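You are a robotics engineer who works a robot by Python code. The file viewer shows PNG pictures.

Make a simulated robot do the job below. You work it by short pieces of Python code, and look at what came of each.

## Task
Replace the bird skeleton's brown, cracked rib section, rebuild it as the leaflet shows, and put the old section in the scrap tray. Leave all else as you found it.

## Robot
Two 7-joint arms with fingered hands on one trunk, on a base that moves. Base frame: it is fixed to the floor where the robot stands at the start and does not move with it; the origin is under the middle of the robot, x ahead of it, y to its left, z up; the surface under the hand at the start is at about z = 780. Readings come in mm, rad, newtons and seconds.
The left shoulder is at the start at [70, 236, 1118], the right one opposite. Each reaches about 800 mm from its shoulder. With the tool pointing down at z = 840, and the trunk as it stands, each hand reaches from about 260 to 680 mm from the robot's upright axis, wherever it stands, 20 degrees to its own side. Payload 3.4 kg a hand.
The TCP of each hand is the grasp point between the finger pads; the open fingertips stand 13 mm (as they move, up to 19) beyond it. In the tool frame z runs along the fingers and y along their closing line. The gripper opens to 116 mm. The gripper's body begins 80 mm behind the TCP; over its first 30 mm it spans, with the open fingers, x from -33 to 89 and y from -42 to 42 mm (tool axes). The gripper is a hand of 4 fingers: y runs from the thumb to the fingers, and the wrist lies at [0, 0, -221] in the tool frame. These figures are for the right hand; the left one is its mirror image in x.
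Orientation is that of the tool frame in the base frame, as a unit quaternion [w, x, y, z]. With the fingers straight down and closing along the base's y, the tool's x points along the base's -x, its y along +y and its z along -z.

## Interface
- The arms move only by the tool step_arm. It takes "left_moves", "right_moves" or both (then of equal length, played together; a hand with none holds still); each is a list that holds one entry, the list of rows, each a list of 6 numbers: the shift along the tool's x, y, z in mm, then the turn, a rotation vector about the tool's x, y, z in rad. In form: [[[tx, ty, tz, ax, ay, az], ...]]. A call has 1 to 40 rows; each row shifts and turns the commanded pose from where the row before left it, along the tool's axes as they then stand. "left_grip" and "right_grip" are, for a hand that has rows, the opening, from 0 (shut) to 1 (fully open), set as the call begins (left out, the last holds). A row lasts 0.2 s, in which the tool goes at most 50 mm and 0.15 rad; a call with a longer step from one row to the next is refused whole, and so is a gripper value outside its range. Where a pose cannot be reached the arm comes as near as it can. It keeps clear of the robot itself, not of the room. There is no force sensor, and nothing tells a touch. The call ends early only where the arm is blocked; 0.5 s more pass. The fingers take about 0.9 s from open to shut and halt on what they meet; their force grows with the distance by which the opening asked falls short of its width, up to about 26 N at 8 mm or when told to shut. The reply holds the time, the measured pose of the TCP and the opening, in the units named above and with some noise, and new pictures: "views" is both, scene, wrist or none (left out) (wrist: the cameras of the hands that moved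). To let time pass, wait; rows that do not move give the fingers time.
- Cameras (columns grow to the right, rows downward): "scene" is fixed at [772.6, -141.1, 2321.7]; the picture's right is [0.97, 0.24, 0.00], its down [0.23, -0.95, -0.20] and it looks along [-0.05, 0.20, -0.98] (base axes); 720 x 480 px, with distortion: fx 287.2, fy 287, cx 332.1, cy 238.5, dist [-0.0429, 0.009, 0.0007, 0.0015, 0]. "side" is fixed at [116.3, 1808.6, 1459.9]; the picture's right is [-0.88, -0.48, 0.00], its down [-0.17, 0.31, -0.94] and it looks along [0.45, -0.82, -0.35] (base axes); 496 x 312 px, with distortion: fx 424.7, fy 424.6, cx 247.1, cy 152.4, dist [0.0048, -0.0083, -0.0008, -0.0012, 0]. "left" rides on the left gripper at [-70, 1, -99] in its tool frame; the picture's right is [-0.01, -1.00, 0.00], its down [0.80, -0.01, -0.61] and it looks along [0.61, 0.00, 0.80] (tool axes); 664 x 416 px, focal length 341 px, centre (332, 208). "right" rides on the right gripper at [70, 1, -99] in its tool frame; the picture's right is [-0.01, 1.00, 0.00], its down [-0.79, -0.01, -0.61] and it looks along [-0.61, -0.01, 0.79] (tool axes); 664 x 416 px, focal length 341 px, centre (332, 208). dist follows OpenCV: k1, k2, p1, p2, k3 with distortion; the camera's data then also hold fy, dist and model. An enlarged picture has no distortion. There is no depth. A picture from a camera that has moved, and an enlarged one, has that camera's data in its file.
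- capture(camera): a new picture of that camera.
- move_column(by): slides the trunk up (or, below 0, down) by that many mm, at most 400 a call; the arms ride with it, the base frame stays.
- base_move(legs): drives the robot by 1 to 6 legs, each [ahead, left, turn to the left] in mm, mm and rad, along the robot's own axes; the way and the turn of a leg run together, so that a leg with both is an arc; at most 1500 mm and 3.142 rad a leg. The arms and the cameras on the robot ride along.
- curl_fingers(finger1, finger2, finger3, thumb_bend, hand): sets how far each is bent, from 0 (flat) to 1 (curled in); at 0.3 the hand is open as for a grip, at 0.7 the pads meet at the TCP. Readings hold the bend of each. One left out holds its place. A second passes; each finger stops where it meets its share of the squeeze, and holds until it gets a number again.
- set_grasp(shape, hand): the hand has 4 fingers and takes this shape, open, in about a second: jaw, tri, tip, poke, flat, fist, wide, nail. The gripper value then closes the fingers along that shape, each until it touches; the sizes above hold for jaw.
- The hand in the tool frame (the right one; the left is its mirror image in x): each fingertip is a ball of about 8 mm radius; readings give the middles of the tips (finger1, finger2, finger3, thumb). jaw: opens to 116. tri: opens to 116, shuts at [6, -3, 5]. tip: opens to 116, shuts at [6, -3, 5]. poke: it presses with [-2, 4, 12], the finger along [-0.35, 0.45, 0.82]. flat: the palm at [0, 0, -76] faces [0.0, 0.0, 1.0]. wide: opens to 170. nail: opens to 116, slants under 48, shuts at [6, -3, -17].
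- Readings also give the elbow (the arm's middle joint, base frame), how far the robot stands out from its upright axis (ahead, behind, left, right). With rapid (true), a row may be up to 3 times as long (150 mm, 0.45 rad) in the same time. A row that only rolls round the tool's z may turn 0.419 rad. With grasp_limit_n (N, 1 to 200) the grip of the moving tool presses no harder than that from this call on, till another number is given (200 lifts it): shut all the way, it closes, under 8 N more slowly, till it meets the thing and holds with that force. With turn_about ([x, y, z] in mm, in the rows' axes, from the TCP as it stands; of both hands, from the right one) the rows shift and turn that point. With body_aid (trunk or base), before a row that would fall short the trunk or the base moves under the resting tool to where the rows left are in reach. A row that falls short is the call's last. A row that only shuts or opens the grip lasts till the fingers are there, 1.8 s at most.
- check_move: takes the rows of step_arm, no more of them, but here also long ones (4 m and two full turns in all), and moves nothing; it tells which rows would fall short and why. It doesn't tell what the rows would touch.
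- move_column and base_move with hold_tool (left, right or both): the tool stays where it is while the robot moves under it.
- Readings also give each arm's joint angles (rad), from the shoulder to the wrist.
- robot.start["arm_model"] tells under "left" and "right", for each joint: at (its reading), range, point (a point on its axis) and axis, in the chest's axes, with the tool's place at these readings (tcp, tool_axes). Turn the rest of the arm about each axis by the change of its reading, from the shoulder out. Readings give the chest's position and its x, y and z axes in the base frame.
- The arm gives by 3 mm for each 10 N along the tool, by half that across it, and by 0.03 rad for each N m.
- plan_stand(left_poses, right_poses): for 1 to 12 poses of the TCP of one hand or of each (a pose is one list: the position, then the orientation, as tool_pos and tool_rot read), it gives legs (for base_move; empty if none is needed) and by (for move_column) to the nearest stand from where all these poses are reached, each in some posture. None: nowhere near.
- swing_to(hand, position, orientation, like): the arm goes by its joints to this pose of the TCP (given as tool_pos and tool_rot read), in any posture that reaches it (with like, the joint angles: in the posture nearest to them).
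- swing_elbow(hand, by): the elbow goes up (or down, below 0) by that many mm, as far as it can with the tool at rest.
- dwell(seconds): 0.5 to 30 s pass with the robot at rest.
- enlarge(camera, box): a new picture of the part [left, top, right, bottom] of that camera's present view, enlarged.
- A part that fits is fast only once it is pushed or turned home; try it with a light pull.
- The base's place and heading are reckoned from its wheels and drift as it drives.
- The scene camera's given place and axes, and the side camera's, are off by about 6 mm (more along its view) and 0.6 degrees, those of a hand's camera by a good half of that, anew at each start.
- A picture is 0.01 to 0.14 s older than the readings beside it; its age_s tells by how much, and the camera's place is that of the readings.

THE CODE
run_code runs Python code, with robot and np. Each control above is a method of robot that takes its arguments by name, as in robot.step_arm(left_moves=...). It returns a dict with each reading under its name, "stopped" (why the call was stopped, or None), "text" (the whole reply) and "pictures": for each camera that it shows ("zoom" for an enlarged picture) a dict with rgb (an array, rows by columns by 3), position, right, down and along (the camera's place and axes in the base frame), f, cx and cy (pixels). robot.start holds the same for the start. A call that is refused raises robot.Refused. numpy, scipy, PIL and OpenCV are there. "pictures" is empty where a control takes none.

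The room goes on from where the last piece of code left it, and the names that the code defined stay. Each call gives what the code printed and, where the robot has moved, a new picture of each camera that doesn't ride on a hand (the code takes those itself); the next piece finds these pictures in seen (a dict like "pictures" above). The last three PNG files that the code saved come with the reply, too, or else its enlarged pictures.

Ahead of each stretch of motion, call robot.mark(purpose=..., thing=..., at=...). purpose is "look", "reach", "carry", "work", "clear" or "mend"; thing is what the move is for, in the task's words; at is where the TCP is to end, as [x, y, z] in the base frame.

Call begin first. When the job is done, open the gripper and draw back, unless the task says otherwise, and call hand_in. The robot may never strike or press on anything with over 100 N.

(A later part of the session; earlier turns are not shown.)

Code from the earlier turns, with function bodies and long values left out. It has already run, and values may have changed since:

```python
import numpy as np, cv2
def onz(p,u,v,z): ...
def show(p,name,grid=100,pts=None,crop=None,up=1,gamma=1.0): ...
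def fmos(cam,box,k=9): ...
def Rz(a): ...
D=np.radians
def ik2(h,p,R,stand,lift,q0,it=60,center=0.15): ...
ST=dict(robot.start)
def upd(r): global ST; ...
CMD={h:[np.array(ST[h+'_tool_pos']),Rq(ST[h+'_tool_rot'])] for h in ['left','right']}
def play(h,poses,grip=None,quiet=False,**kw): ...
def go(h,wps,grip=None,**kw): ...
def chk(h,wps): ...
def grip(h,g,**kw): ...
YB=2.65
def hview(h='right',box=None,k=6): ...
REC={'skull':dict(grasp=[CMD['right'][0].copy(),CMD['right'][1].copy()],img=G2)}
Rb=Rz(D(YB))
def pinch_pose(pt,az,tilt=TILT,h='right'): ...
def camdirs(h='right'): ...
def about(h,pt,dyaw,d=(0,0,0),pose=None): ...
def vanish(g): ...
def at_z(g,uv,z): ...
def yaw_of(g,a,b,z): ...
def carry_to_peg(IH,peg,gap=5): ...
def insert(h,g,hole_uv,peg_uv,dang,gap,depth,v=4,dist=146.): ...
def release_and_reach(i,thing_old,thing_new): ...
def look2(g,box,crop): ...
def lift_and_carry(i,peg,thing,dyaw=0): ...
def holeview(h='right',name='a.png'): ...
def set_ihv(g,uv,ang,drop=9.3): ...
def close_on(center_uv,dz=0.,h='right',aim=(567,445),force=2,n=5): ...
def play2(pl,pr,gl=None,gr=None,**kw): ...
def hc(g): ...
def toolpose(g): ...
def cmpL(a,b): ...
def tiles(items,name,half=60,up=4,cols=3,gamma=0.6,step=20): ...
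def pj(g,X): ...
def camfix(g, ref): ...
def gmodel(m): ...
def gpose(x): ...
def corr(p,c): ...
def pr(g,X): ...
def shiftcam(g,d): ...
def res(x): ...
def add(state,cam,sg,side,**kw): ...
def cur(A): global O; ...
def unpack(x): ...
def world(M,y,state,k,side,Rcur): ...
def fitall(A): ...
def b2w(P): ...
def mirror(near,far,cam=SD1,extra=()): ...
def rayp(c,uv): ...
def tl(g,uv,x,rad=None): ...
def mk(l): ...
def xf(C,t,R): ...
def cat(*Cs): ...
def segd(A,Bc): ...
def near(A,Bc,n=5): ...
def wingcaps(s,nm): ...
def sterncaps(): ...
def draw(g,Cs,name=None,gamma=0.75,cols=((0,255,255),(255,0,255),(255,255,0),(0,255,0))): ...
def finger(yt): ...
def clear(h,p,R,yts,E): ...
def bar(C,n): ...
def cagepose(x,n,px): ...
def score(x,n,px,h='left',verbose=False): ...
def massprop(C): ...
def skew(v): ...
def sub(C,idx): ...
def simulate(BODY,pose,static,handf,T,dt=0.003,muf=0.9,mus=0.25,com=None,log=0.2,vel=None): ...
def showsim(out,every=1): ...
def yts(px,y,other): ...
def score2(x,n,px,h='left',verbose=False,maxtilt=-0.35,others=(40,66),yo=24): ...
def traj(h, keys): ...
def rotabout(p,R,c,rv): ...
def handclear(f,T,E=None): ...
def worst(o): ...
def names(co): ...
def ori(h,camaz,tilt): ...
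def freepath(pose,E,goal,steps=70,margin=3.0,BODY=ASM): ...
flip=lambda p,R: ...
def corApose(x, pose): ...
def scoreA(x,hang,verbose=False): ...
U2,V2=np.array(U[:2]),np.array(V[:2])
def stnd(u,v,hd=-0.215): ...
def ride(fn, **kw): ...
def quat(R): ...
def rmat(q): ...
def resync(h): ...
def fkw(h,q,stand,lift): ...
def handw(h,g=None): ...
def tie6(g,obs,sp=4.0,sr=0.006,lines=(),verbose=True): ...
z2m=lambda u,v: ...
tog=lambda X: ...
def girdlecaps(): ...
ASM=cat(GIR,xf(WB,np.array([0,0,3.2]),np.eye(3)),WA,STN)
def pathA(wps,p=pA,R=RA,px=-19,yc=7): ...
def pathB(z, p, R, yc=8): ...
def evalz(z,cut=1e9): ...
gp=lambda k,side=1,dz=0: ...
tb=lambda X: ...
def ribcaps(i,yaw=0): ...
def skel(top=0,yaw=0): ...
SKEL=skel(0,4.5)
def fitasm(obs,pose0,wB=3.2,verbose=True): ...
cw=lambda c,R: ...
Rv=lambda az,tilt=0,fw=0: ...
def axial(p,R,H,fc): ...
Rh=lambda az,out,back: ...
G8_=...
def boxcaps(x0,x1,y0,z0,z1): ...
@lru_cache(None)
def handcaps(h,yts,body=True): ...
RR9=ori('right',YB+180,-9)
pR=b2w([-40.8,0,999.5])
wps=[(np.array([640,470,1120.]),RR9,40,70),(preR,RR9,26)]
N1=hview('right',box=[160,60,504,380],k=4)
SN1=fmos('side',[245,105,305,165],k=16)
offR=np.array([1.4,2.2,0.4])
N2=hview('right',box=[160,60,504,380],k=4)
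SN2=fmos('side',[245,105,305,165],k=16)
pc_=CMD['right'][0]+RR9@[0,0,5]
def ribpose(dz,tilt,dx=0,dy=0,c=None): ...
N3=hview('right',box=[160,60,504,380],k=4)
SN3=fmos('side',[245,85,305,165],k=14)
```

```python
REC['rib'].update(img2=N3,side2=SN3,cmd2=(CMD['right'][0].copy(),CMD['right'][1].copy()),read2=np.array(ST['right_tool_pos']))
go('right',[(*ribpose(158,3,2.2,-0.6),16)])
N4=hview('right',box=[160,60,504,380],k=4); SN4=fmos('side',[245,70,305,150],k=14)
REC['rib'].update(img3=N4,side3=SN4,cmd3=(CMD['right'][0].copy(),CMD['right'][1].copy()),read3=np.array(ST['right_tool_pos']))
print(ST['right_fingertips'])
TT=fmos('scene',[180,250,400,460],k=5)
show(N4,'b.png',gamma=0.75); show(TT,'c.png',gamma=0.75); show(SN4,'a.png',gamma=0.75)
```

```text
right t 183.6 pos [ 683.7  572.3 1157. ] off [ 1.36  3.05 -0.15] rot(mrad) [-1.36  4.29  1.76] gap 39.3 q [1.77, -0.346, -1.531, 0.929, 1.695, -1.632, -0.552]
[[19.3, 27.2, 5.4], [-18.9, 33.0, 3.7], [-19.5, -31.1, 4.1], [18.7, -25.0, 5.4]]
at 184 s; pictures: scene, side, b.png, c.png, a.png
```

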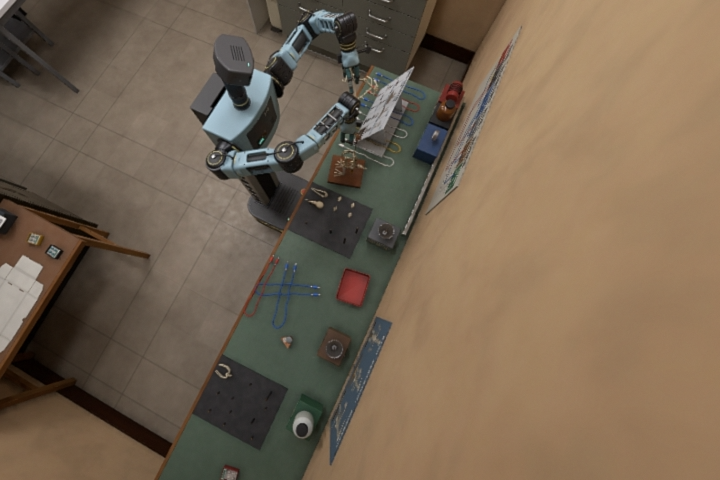

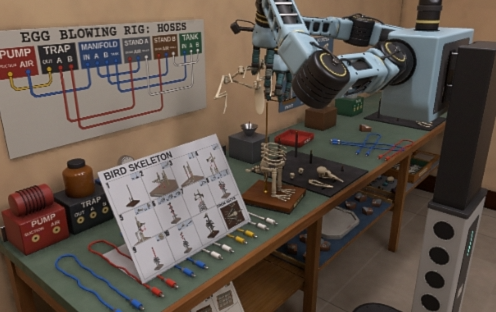

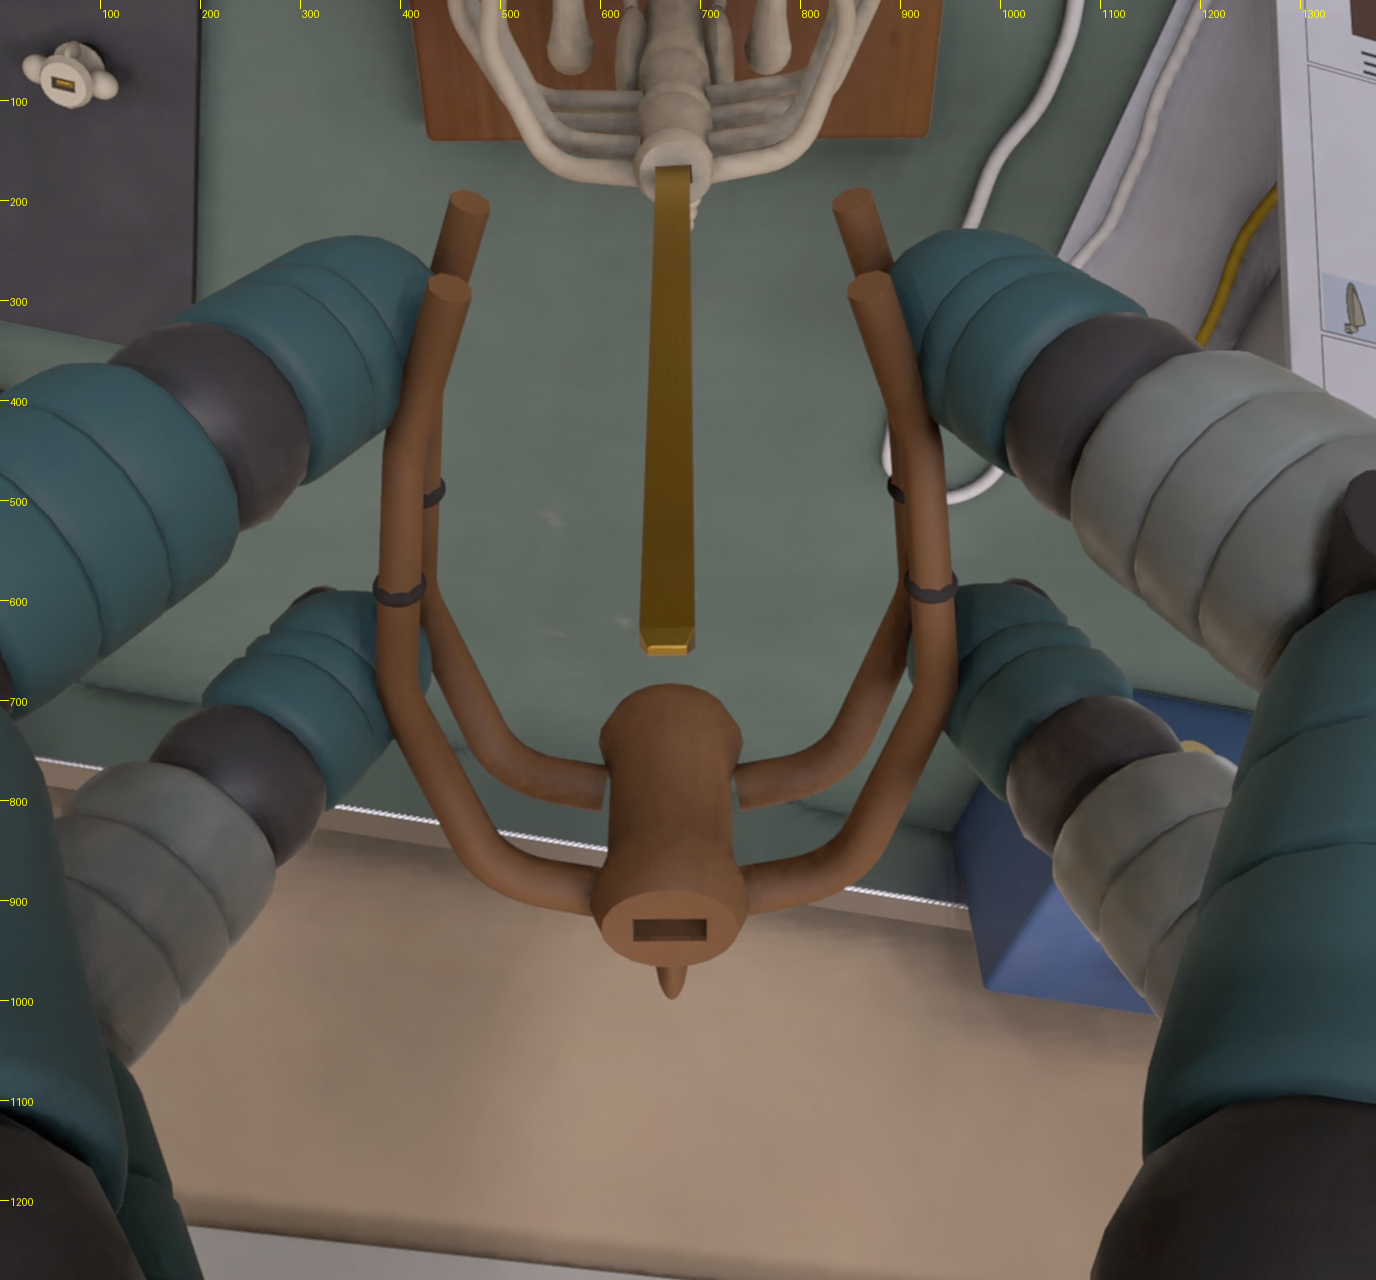

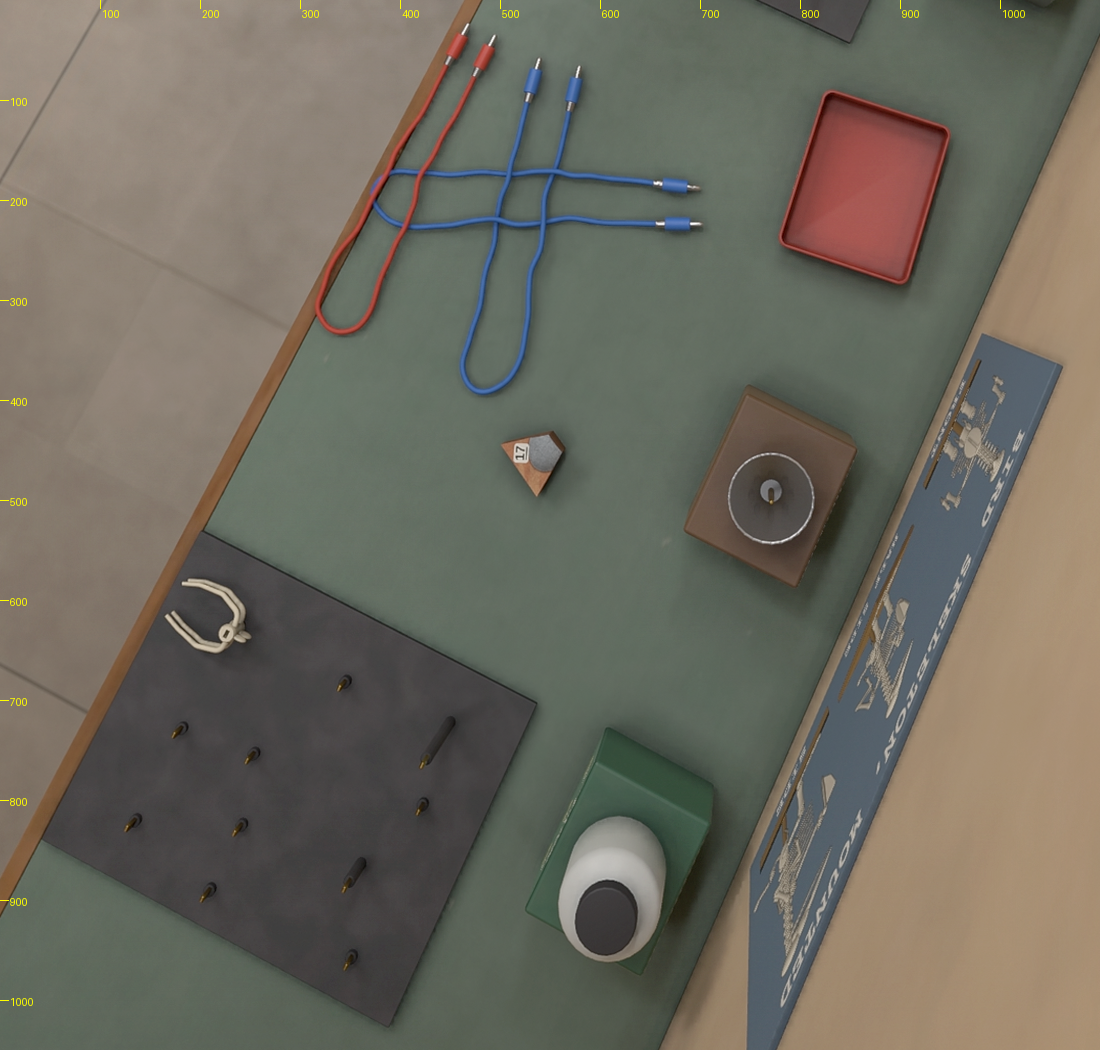

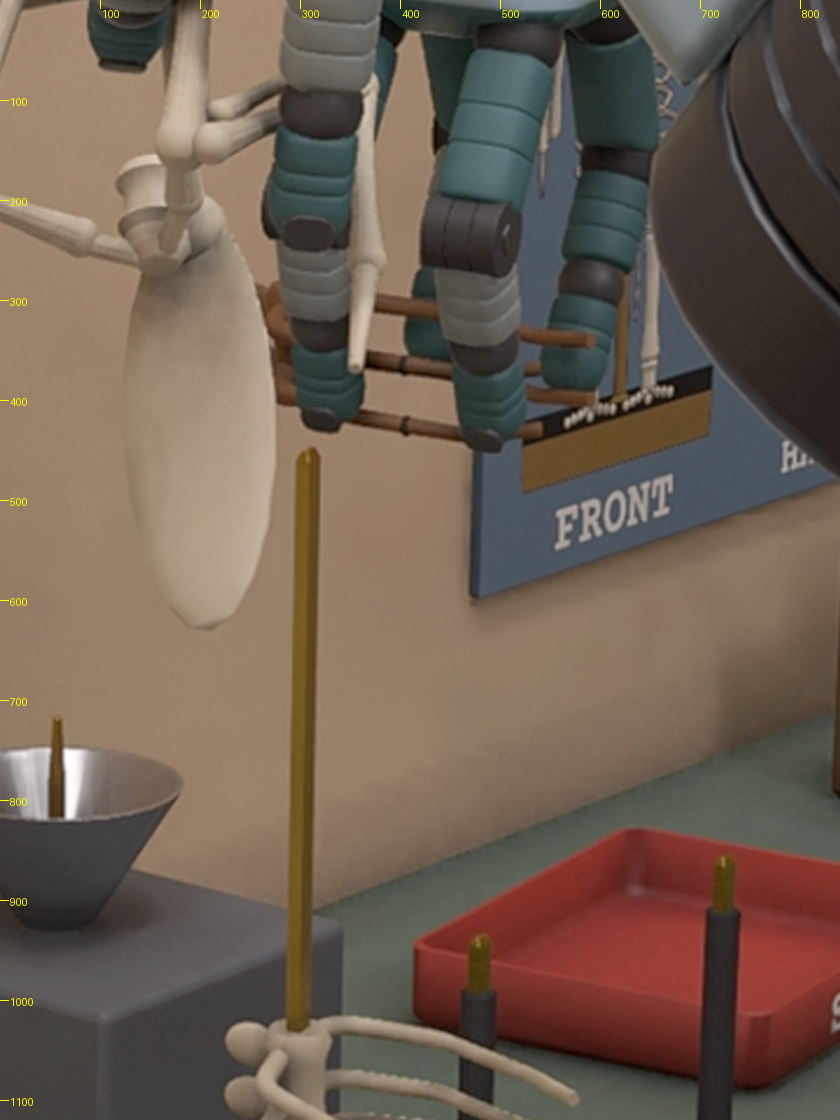

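```python
TC=np.array([onz(TT,*uv,808) for uv in [(827,90),(950,128),(905,285),(779,241)]]); print('tray uv',np.c_[TC[:,:2]@U2,TC[:,:2]@V2].round(0))
sp_=onz(TT,227,633,823); print('spare',sp_,sp_[:2]@U2,sp_[:2]@V2)
for uv in [(771,495),(606,915),(533,460)]: X=onz(TT,*uv,900); print(X[:2]@U2,X[:2]@V2)
W=xf(ASM,*G8_)
print('drive',min(near(xf(W,np.r_[-V2*d+U2*d*20/384,0],np.eye(3)),SKEL,1)[0][::-1] for d in range(0,400,10)))
print('lowered',near(xf(W,np.r_[-V2*384+U2*20,-150],np.eye(3)),SKEL,1))
qr=np.array(ST['right_joint angles'])
for v_,lift in ((150,30),(190,30),(150,-20)):
    for tilt in (15,20,25,30):
        R=ori('right',180-5,-tilt); c=np.r_[836*U2+110*V2,783+8+19*np.sin(D(tilt))+6]
        so=ik2('right',c-R@[0,0,5],R,stnd(128,v_),lift,qr); print(v_,lift,tilt,so[0].round(1),round(float(so[1]),1),round(float(so[2]),2))
```

```text
tray uv [[786. 195.]
 [919. 214.]
 [942.  48.]
 [806.  33.]]
spare [ 360.17 -620.45  823.  ] 480.36441164609397 -532.8480122897506
897.3773180208512 -181.88750181151292
915.1356077871769 -562.9031454499185
681.6472235779634 -249.43976465975538
drive (39.6, 'rod', 'fingA')
lowered [('ulnaA', 'rib0-2', 81.3)]
150 30 15 [ 1.3 -0.2 -1.4  0.2  1.2 -1.1 -1.3] 35.3 0.16
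150 30 20 [ 1.3 -0.1 -1.4  0.4  1.2 -1.1 -1.1] 34.3 0.26
150 30 25 [ 1.2 -0.1 -1.3  0.4  1.  -1.  -1.1] 16.7 0.28
150 30 30 [ 1.2 -0.1 -1.2  0.4  0.8 -0.9 -1.1] 0.0 0.28
190 30 15 [ 1.3 -0.1 -1.4  0.4  1.2 -1.1 -1.2] 39.7 0.32
190 30 20 [ 1.3 -0.  -1.4  0.5  1.1 -1.1 -1.2] 20.3 0.38
190 30 25 [ 1.2 -0.1 -1.2  0.3  0.9 -1.  -1.2] 0.0 0.27
190 30 30 [ 1.2  0.1 -1.2  0.7  0.8 -1.  -1. ] 0.0 0.47
150 -20 15 [ 1.4 -0.2 -1.4  0.2  1.3 -1.2 -1.3] 35.4 0.13
150 -20 20 [ 1.4 -0.2 -1.3  0.4  1.1 -1.2 -1.2] 22.3 0.25
150 -20 25 [ 1.4 -0.2 -1.1  0.2  0.9 -1.  -1.2] 0.6 0.16
150 -20 30 [ 1.3 -0.  -1.3  0.7  0.9 -1.1 -1. ] 0.0 0.39
at 184 s; pictures: none, as the robot has not moved
```

```python
def legs_to(*pts):
    x,y,h=ST['robot x, y, heading']; L=[]
    for X,Y,H in pts:
        d=Rz(-h)@[X-x,Y-y,0]; L.append([float(d[0]),float(d[1]),0.0]); x,y=X,Y
    return L
st1,st2=stnd(115,262),stnd(180,215)
print('lowered',near(xf(W,np.r_[-V2*319+U2*72,-150],np.eye(3)),SKEL,1), 'leg2',min(near(xf(W,np.r_[-V2*(272+47*f)+U2*(7+65*f),0],np.eye(3)),SKEL,1)[0][::-1] for f in np.linspace(0,1,6)))
R=ori('right',175,-18); c=np.r_[836*U2+110*V2,803]; print(ik2('right',c-R@[0,0,5],R,st2,30,qr)[:3])
st2=stnd(180,185); print('lowered',near(xf(W,np.r_[-V2*349+U2*72,-150],np.eye(3)),SKEL,1)); print(ik2('right',c-R@[0,0,5],R,st2,30,qr)[:3])
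```

```text
lowered [('fingA', 'rib0-1', 45.3)] leg2 (45.1, 'rod', 'fingA')
(array([ 1.2 ,  0.21, -1.3 ,  0.88,  1.01, -1.21, -1.02]), np.float64(2.2048149678837776e-13), np.float64(0.609891869029324))
lowered [('ulnaA', 'rib0-1', 67.7)]
(array([ 1.21,  0.11, -1.31,  0.79,  0.99, -1.2 , -1.01]), np.float64(1.716008918378275e-13), np.float64(0.513951874660113))
at 184 s; pictures: none, as the robot has not moved
```

```python
def ride(fn,**kw):
    old={h:(np.array(ST[h+'_tool_pos']),rmat(ST[h+'_tool_rot'])) for h in CMD}; b0=np.array(ST['robot x, y, heading'])
    r=getattr(robot,fn)(**kw); upd(r); b1=np.array(ST['robot x, y, heading']); Q=Rz(b1[2]-b0[2])
    for h in CMD:
        if kw.get('hold_tool') in (h,'both'): continue
        p,R=CMD[h]; pn=np.r_[b1[:2],0]+Q@(p-np.r_[b0[:2],0])+[0,0,kw.get('by',0)]
        e0=old[h][0]-p; e1=np.array(ST[h+'_tool_pos'])-pn
        CMD[h]=[pn+(e1-e0)*[1,1,0]*(fn=='base_move'),Q@R]
    print(fn,r['stopped'],ST['t'],b1,'uv',round(b1[:2]@U2,1),round(b1[:2]@V2,1),ST['trunk travel left (down, up)'],{h:(np.array(ST[h+'_tool_pos'])-CMD[h][0]).round(1) for h in CMD})
    return r
RT=ori('right',175,-15); cT=np.r_[838*U2+112*V2,801]
robot.mark(purpose='carry',thing='old rib section to the scrap tray',at=[float(v) for v in cT])
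ride('base_move',legs=legs_to(stnd(115,270),stnd(180,190)))
ride('move_column',by=-150)
print(ST['right_fingertips'],ST['left_fingertips'])
N5=hview('right',box=[0,0,664,416],k=2); W10=hview('left',box=[100,0,564,416],k=2.8)
show(N5,'b.png',gamma=0.75); show(W10,'c.png',gamma=0.75)
```

```text
base_move None 187.1 [214.6  142.5   -0.23] uv 180.6 183.7 [-804.0, 136.0] {'left': array([ 0.7,  0.7, -0.4]), 'right': array([1.4, 3.1, 0.4])}
move_column None 189.5 [214.6  142.4   -0.23] uv 180.6 183.6 [-654.0, 286.0] {'left': array([ 2.9, -0.3,  0.2]), 'right': array([ 3.8,  0.1, -0.1])}
[[19.3, 27.2, 5.4], [-18.9, 33.0, 3.7], [-19.5, -31.1, 4.1], [18.7, -25.0, 5.4]] [[-19.5, 7.6, 4.8], [19.0, 66.2, 5.1], [18.6, -66.0, 4.4], [-19.1, -4.6, 4.9]]
at 190 s; pictures: scene, side, b.png, c.png
```

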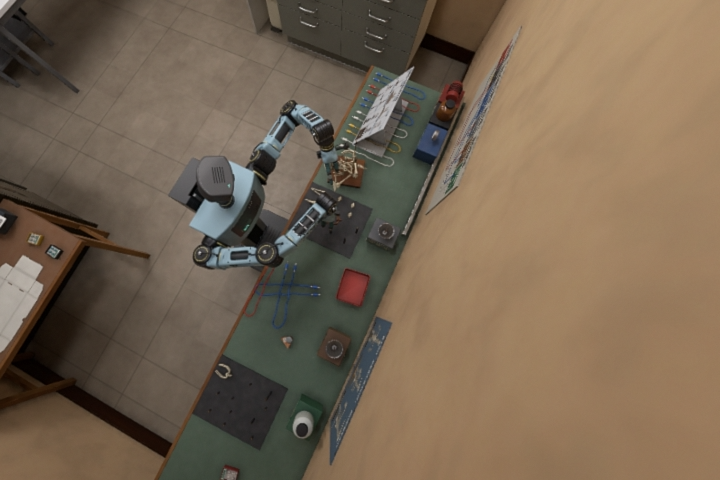

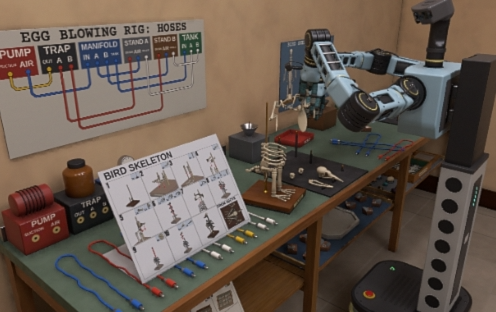

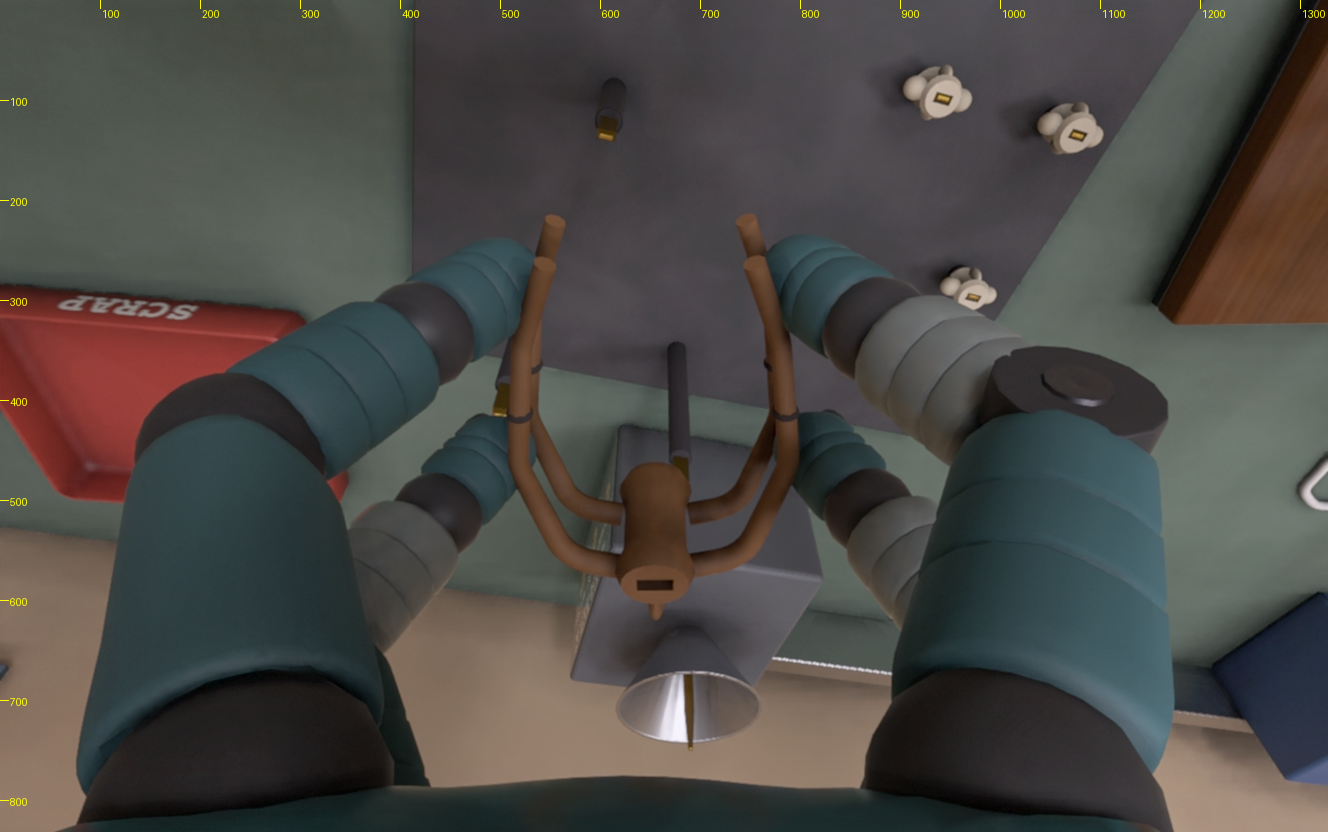

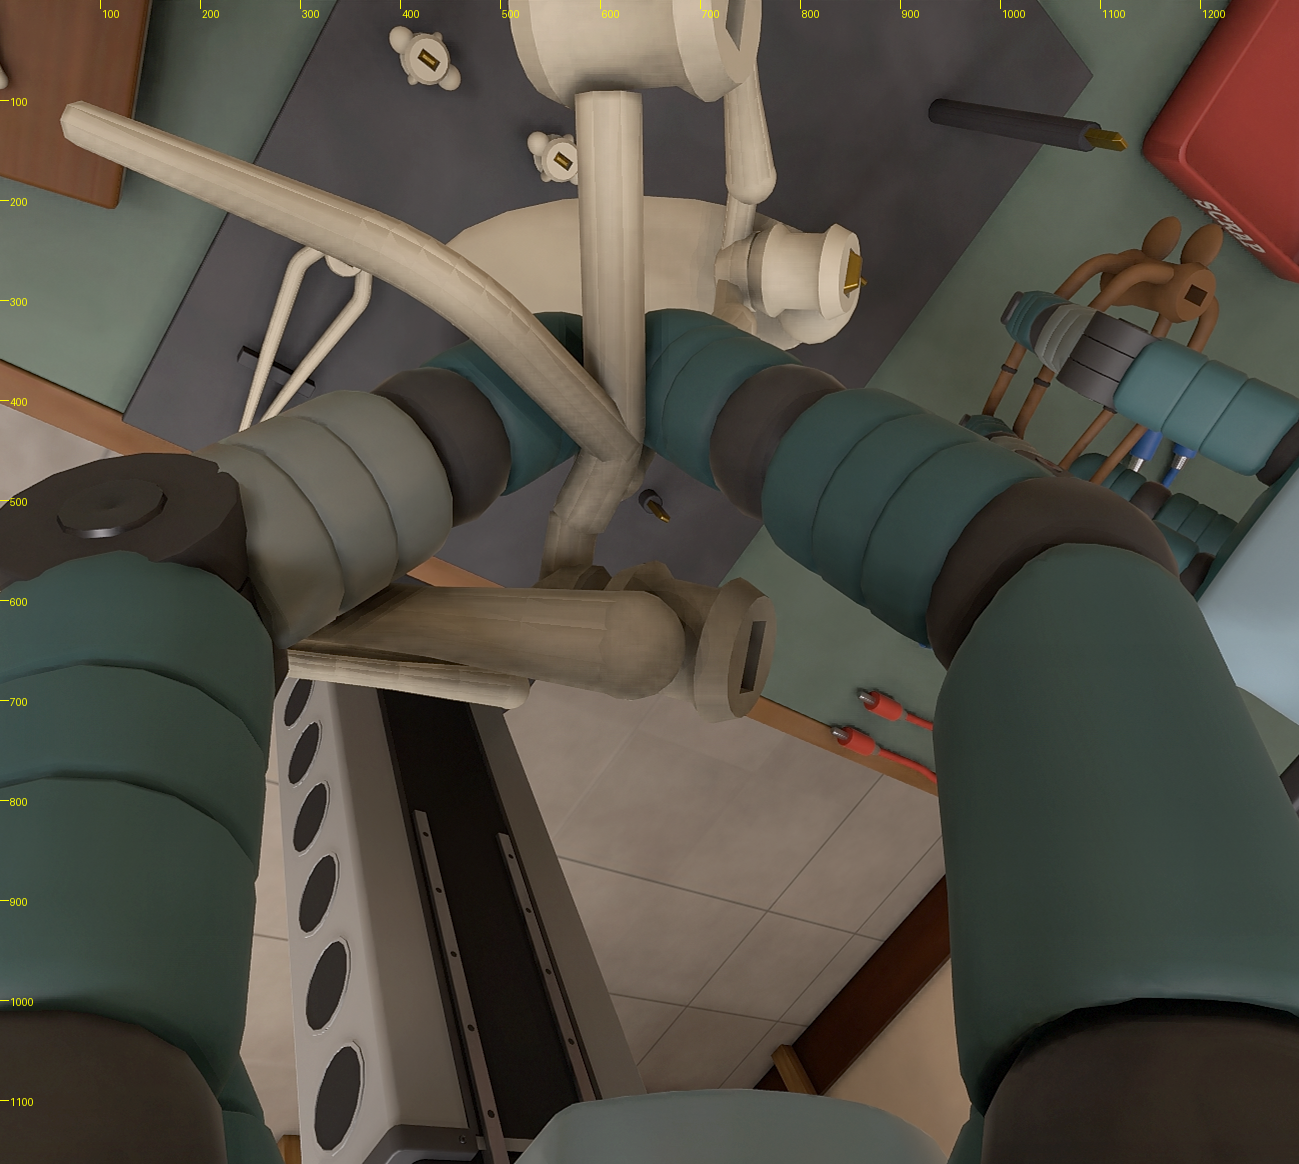

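```python
C5,TP5=tie6(N5,[('P8',607,136),('P4',943,98),('P3',1078,134),('P5',974,297),('P10',500,412)],sp=8,sr=0.015)
offR=TP5[0]-N5['cp']
pT=cT-RT@[0,0,5]-offR*[1,1,0]
wps=[(np.r_[pT[:2]-[40,-25],950],RT,40,60),(pT+[0,0,35],RT,30,15),(pT,RT,10)]
chk('right',wps)
go('right',wps)
N6=hview('right',box=[0,0,664,416],k=2); ST6=fmos('side',[270,110,330,160],k=14)
show(N6,'b.png',gamma=0.75); show(ST6,'c.png',gamma=0.75)
```

```text
tie [2.7 7.  0.7] [-0.03 -0.01  0.62] res [-0.8 -0.9  0.4 -0.3 -0.3  0.9  0.2 -0.5  0.7  0.9  0.3  0.9  0.5 -0.2 -0.1  0.7] tool [ 682.   220.7 1007.9] tool-cmd [5.3 7.8 0.8]
17 rows
every row is in reach
right fingertips at the last pose, as now bent (base frame): [[826.0, -42.0, 796.0], [862.0, -39.0, 807.0], [857.0, -103.0, 807.0], [821.0, -94.0, 796.0]]
right t 193.4 pos [840.5 -70.  804.6] off [ 4.04  0.84 -1.23] rot(mrad) [ 1.17 -3.35  0.64] gap 39.3 q [1.365, 0.056, -1.663, 0.644, 1.398, -1.105, -1.061]
at 193 s; pictures: scene, side, b.png, c.png
```

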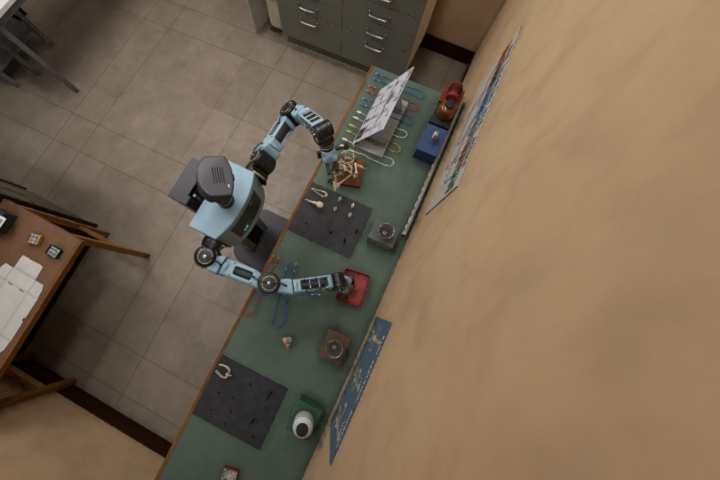

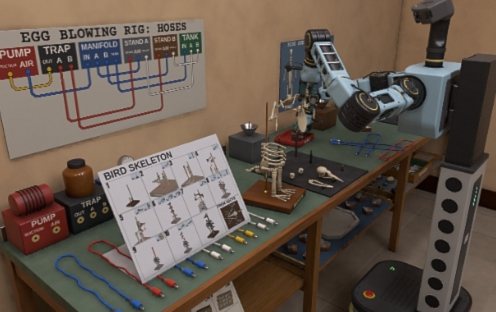

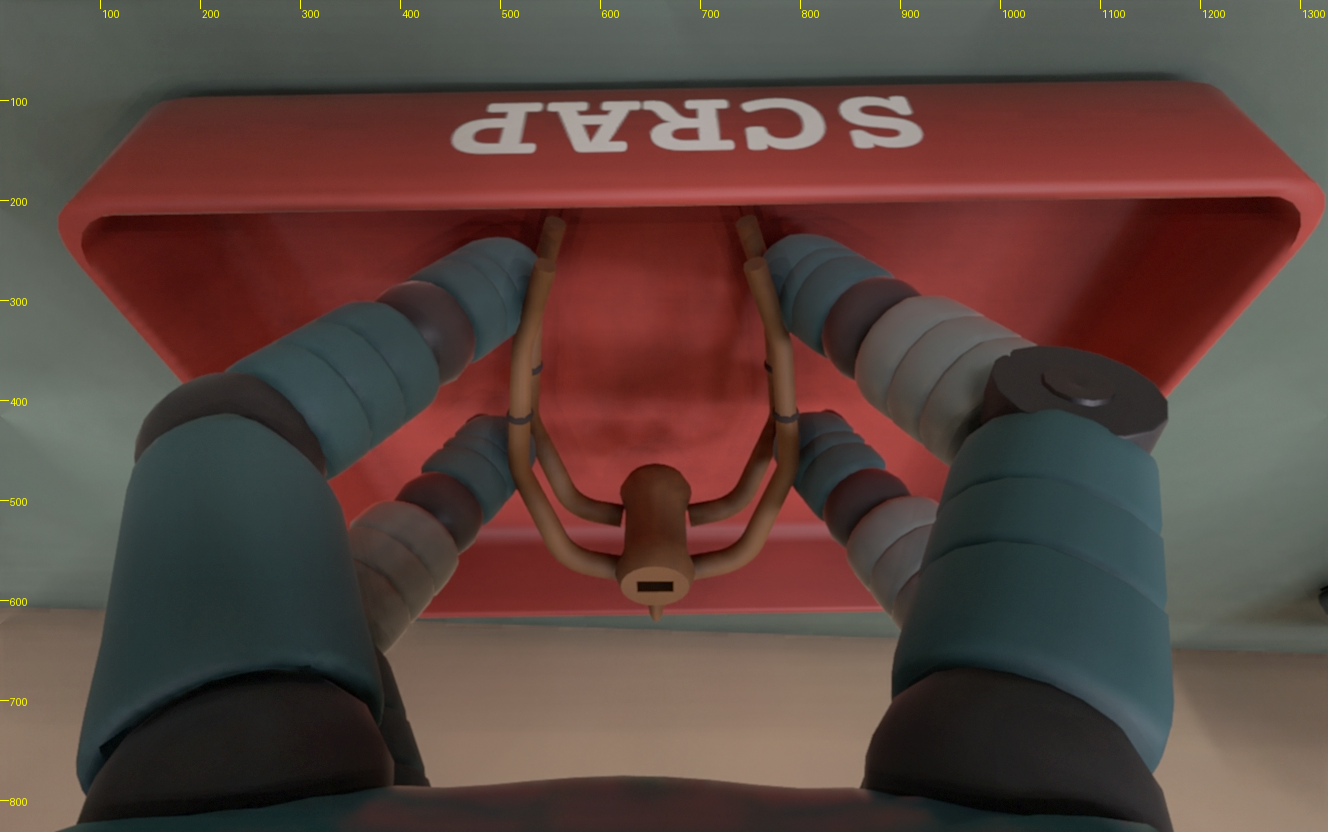

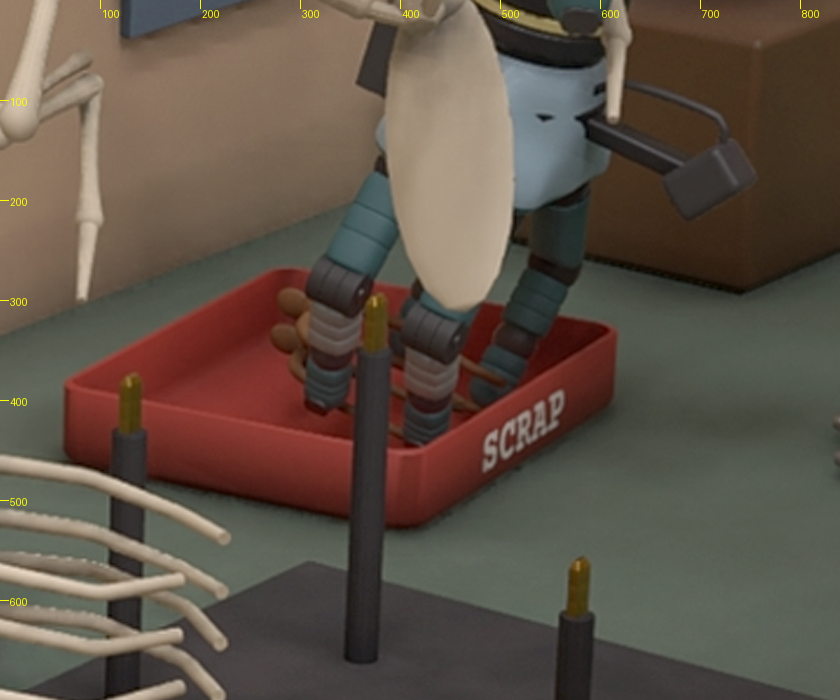

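```python
TS=fmos('scene',[208,360,236,386],k=30); show(TS,'a.png',gamma=0.8,grid=50)
SS=fmos('side',[352,110,384,138],k=24); show(SS,'b.png',gamma=0.8,grid=50)
hubS=onz(TT,227,633,823); tipS=(onz(TT,183,582,810)+onz(TT,167,617,810))/2; d=hubS-tipS; yawS=np.degrees(np.arctan2(d[1],d[0])); print(hubS,np.linalg.norm(d[:2]),yawS)
RS=ori('right',yawS+180,-3); cS=hubS+Rz(D(yawS))@[-40,0,-18.5]
wpsS=[(CMD['right'][0]+[-10,0,70],RT,30,40),(np.array([600,-350,930.]),RS,45,100),(cS-offR+[0,0,60],RS,36),(cS-offR+[0,0,5],RS,20)]
chk('right',wpsS)
print(ik2('right',cS,RS,ST['robot x, y, heading'],30,np.array([0.8,1.2,-1,1,1,-1.3,0.])))
```

```text
[ 360.17 -620.45  823.  ] 64.01260307439284 -11.902481823442445
26 rows
every row is in reach
right fingertips at the last pose, as now bent (base frame): [[308.0, -589.0, 799.0], [346.0, -591.0, 803.0], [333.0, -654.0, 802.0], [297.0, -640.0, 799.0]]
(array([ 0.62,  1.7 , -1.28,  1.08,  2.05, -1.03, -2.33]), np.float64(2.353278189229219e-13), np.float64(0.6736177814293396), array([ 171.3 , -373.96, 1160.25]))
at 193 s; pictures: scene, side, a.png, b.png
```

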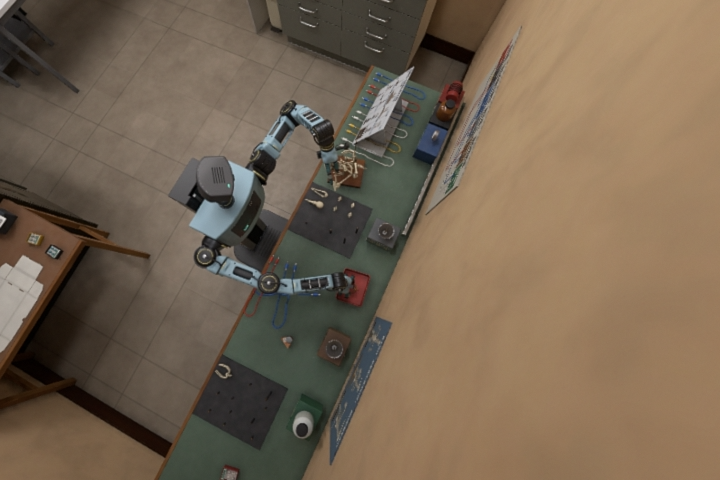

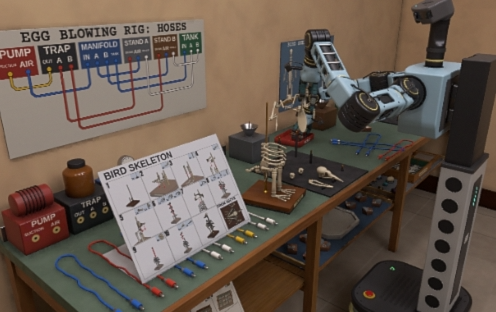

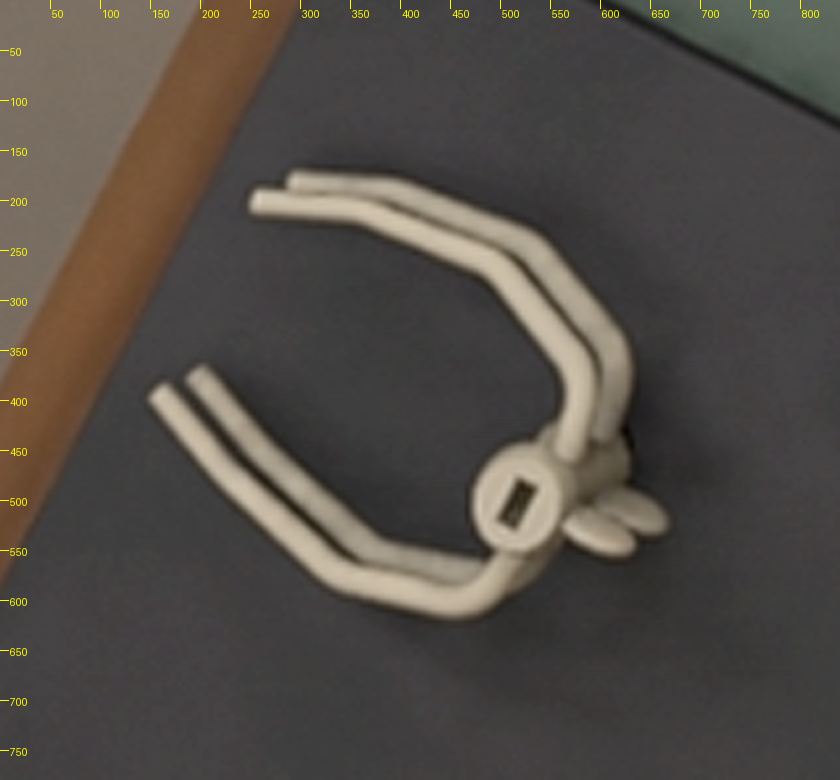

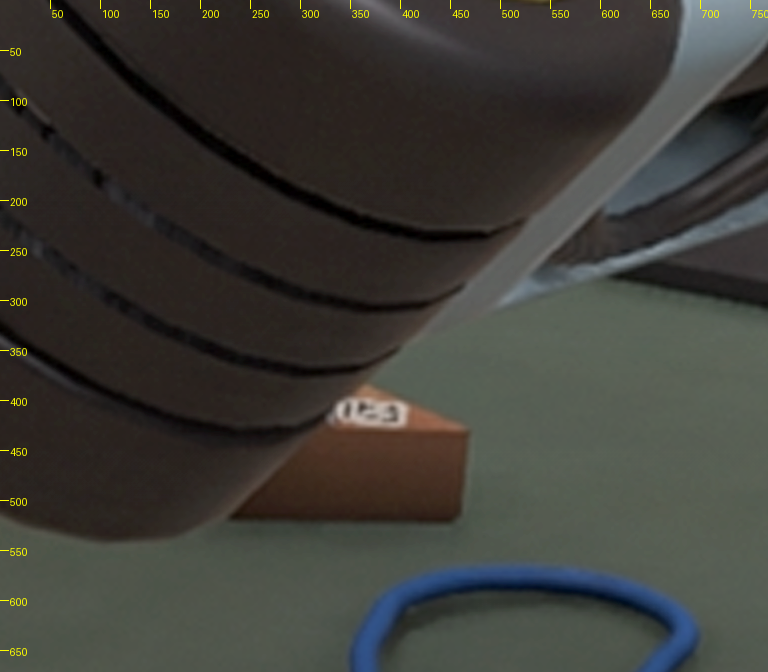

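```python
hubS=onz(TS,517,503,823); A_,B_=onz(TS,492,266,811.5),onz(TS,338,578,811.5); t1,t2=onz(TS,253,202,811),onz(TS,157,392,811); d=hubS-(t1+t2)/2; yawS=np.degrees(np.arctan2(d[1],d[0]))
print(hubS,'half width',np.linalg.norm(A_-B_)/2,'len',np.linalg.norm(d[:2]),'tips',np.linalg.norm(t1-t2)/2,yawS)
RS=ori('right',yawS+180,-3); cS=hubS+Rz(D(yawS))@[-40,0,-18.5]
robot.mark(purpose='clear',thing='old rib section in the scrap tray',at=[float(v) for v in CMD['right'][0]+[-10,0,70]])
grip('right',0.64)
print(ST['right_fingertips'])
robot.mark(purpose='reach',thing='spare rib section',at=[float(v) for v in cS])
go('right',[(CMD['right'][0]+[-5,0,75],RT,28,35),(np.array([600,-350,930.]),RS,45,100),(cS-offR+[0,0,55],RS,36)])
N7=hview('right',box=[160,0,504,380],k=4); TT2=fmos('scene',[330,262,380,312],k=16); TS2=fmos('scene',[190,345,260,415],k=14)
show(N7,'b.png',gamma=0.75); show(TT2,'a.png',gamma=0.8); show(TS2,'c.png',gamma=0.8)
```

```text
[ 359.61 -621.35  823.  ] half width 25.965155925668373 len 64.1528409067669 tips 15.941461564441132 -12.805062179051237
right t 194.6 pos [840.4 -70.2 804.7] off [ 3.94  0.64 -1.13] rot(mrad) [ 1.17 -3.35  0.64] gap 74.9 q [1.365, 0.056, -1.663, 0.646, 1.398, -1.105, -1.059]
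[[19.1, 44.7, 4.7], [-19.0, 46.8, 4.8], [-18.8, -46.1, 5.6], [19.2, -45.0, 5.1]]
right t 200.7 pos [ 318.1 -621.1  855.7] off [ 2.84 -0.86 -3.03] rot(mrad) [ 3.07 -6.38  2.95] gap 74.8 q [1.562, 1.749, -1.815, 1.066, 1.738, -1.307, -2.283]
at 201 s; pictures: scene, side, b.png, a.png, c.png
```

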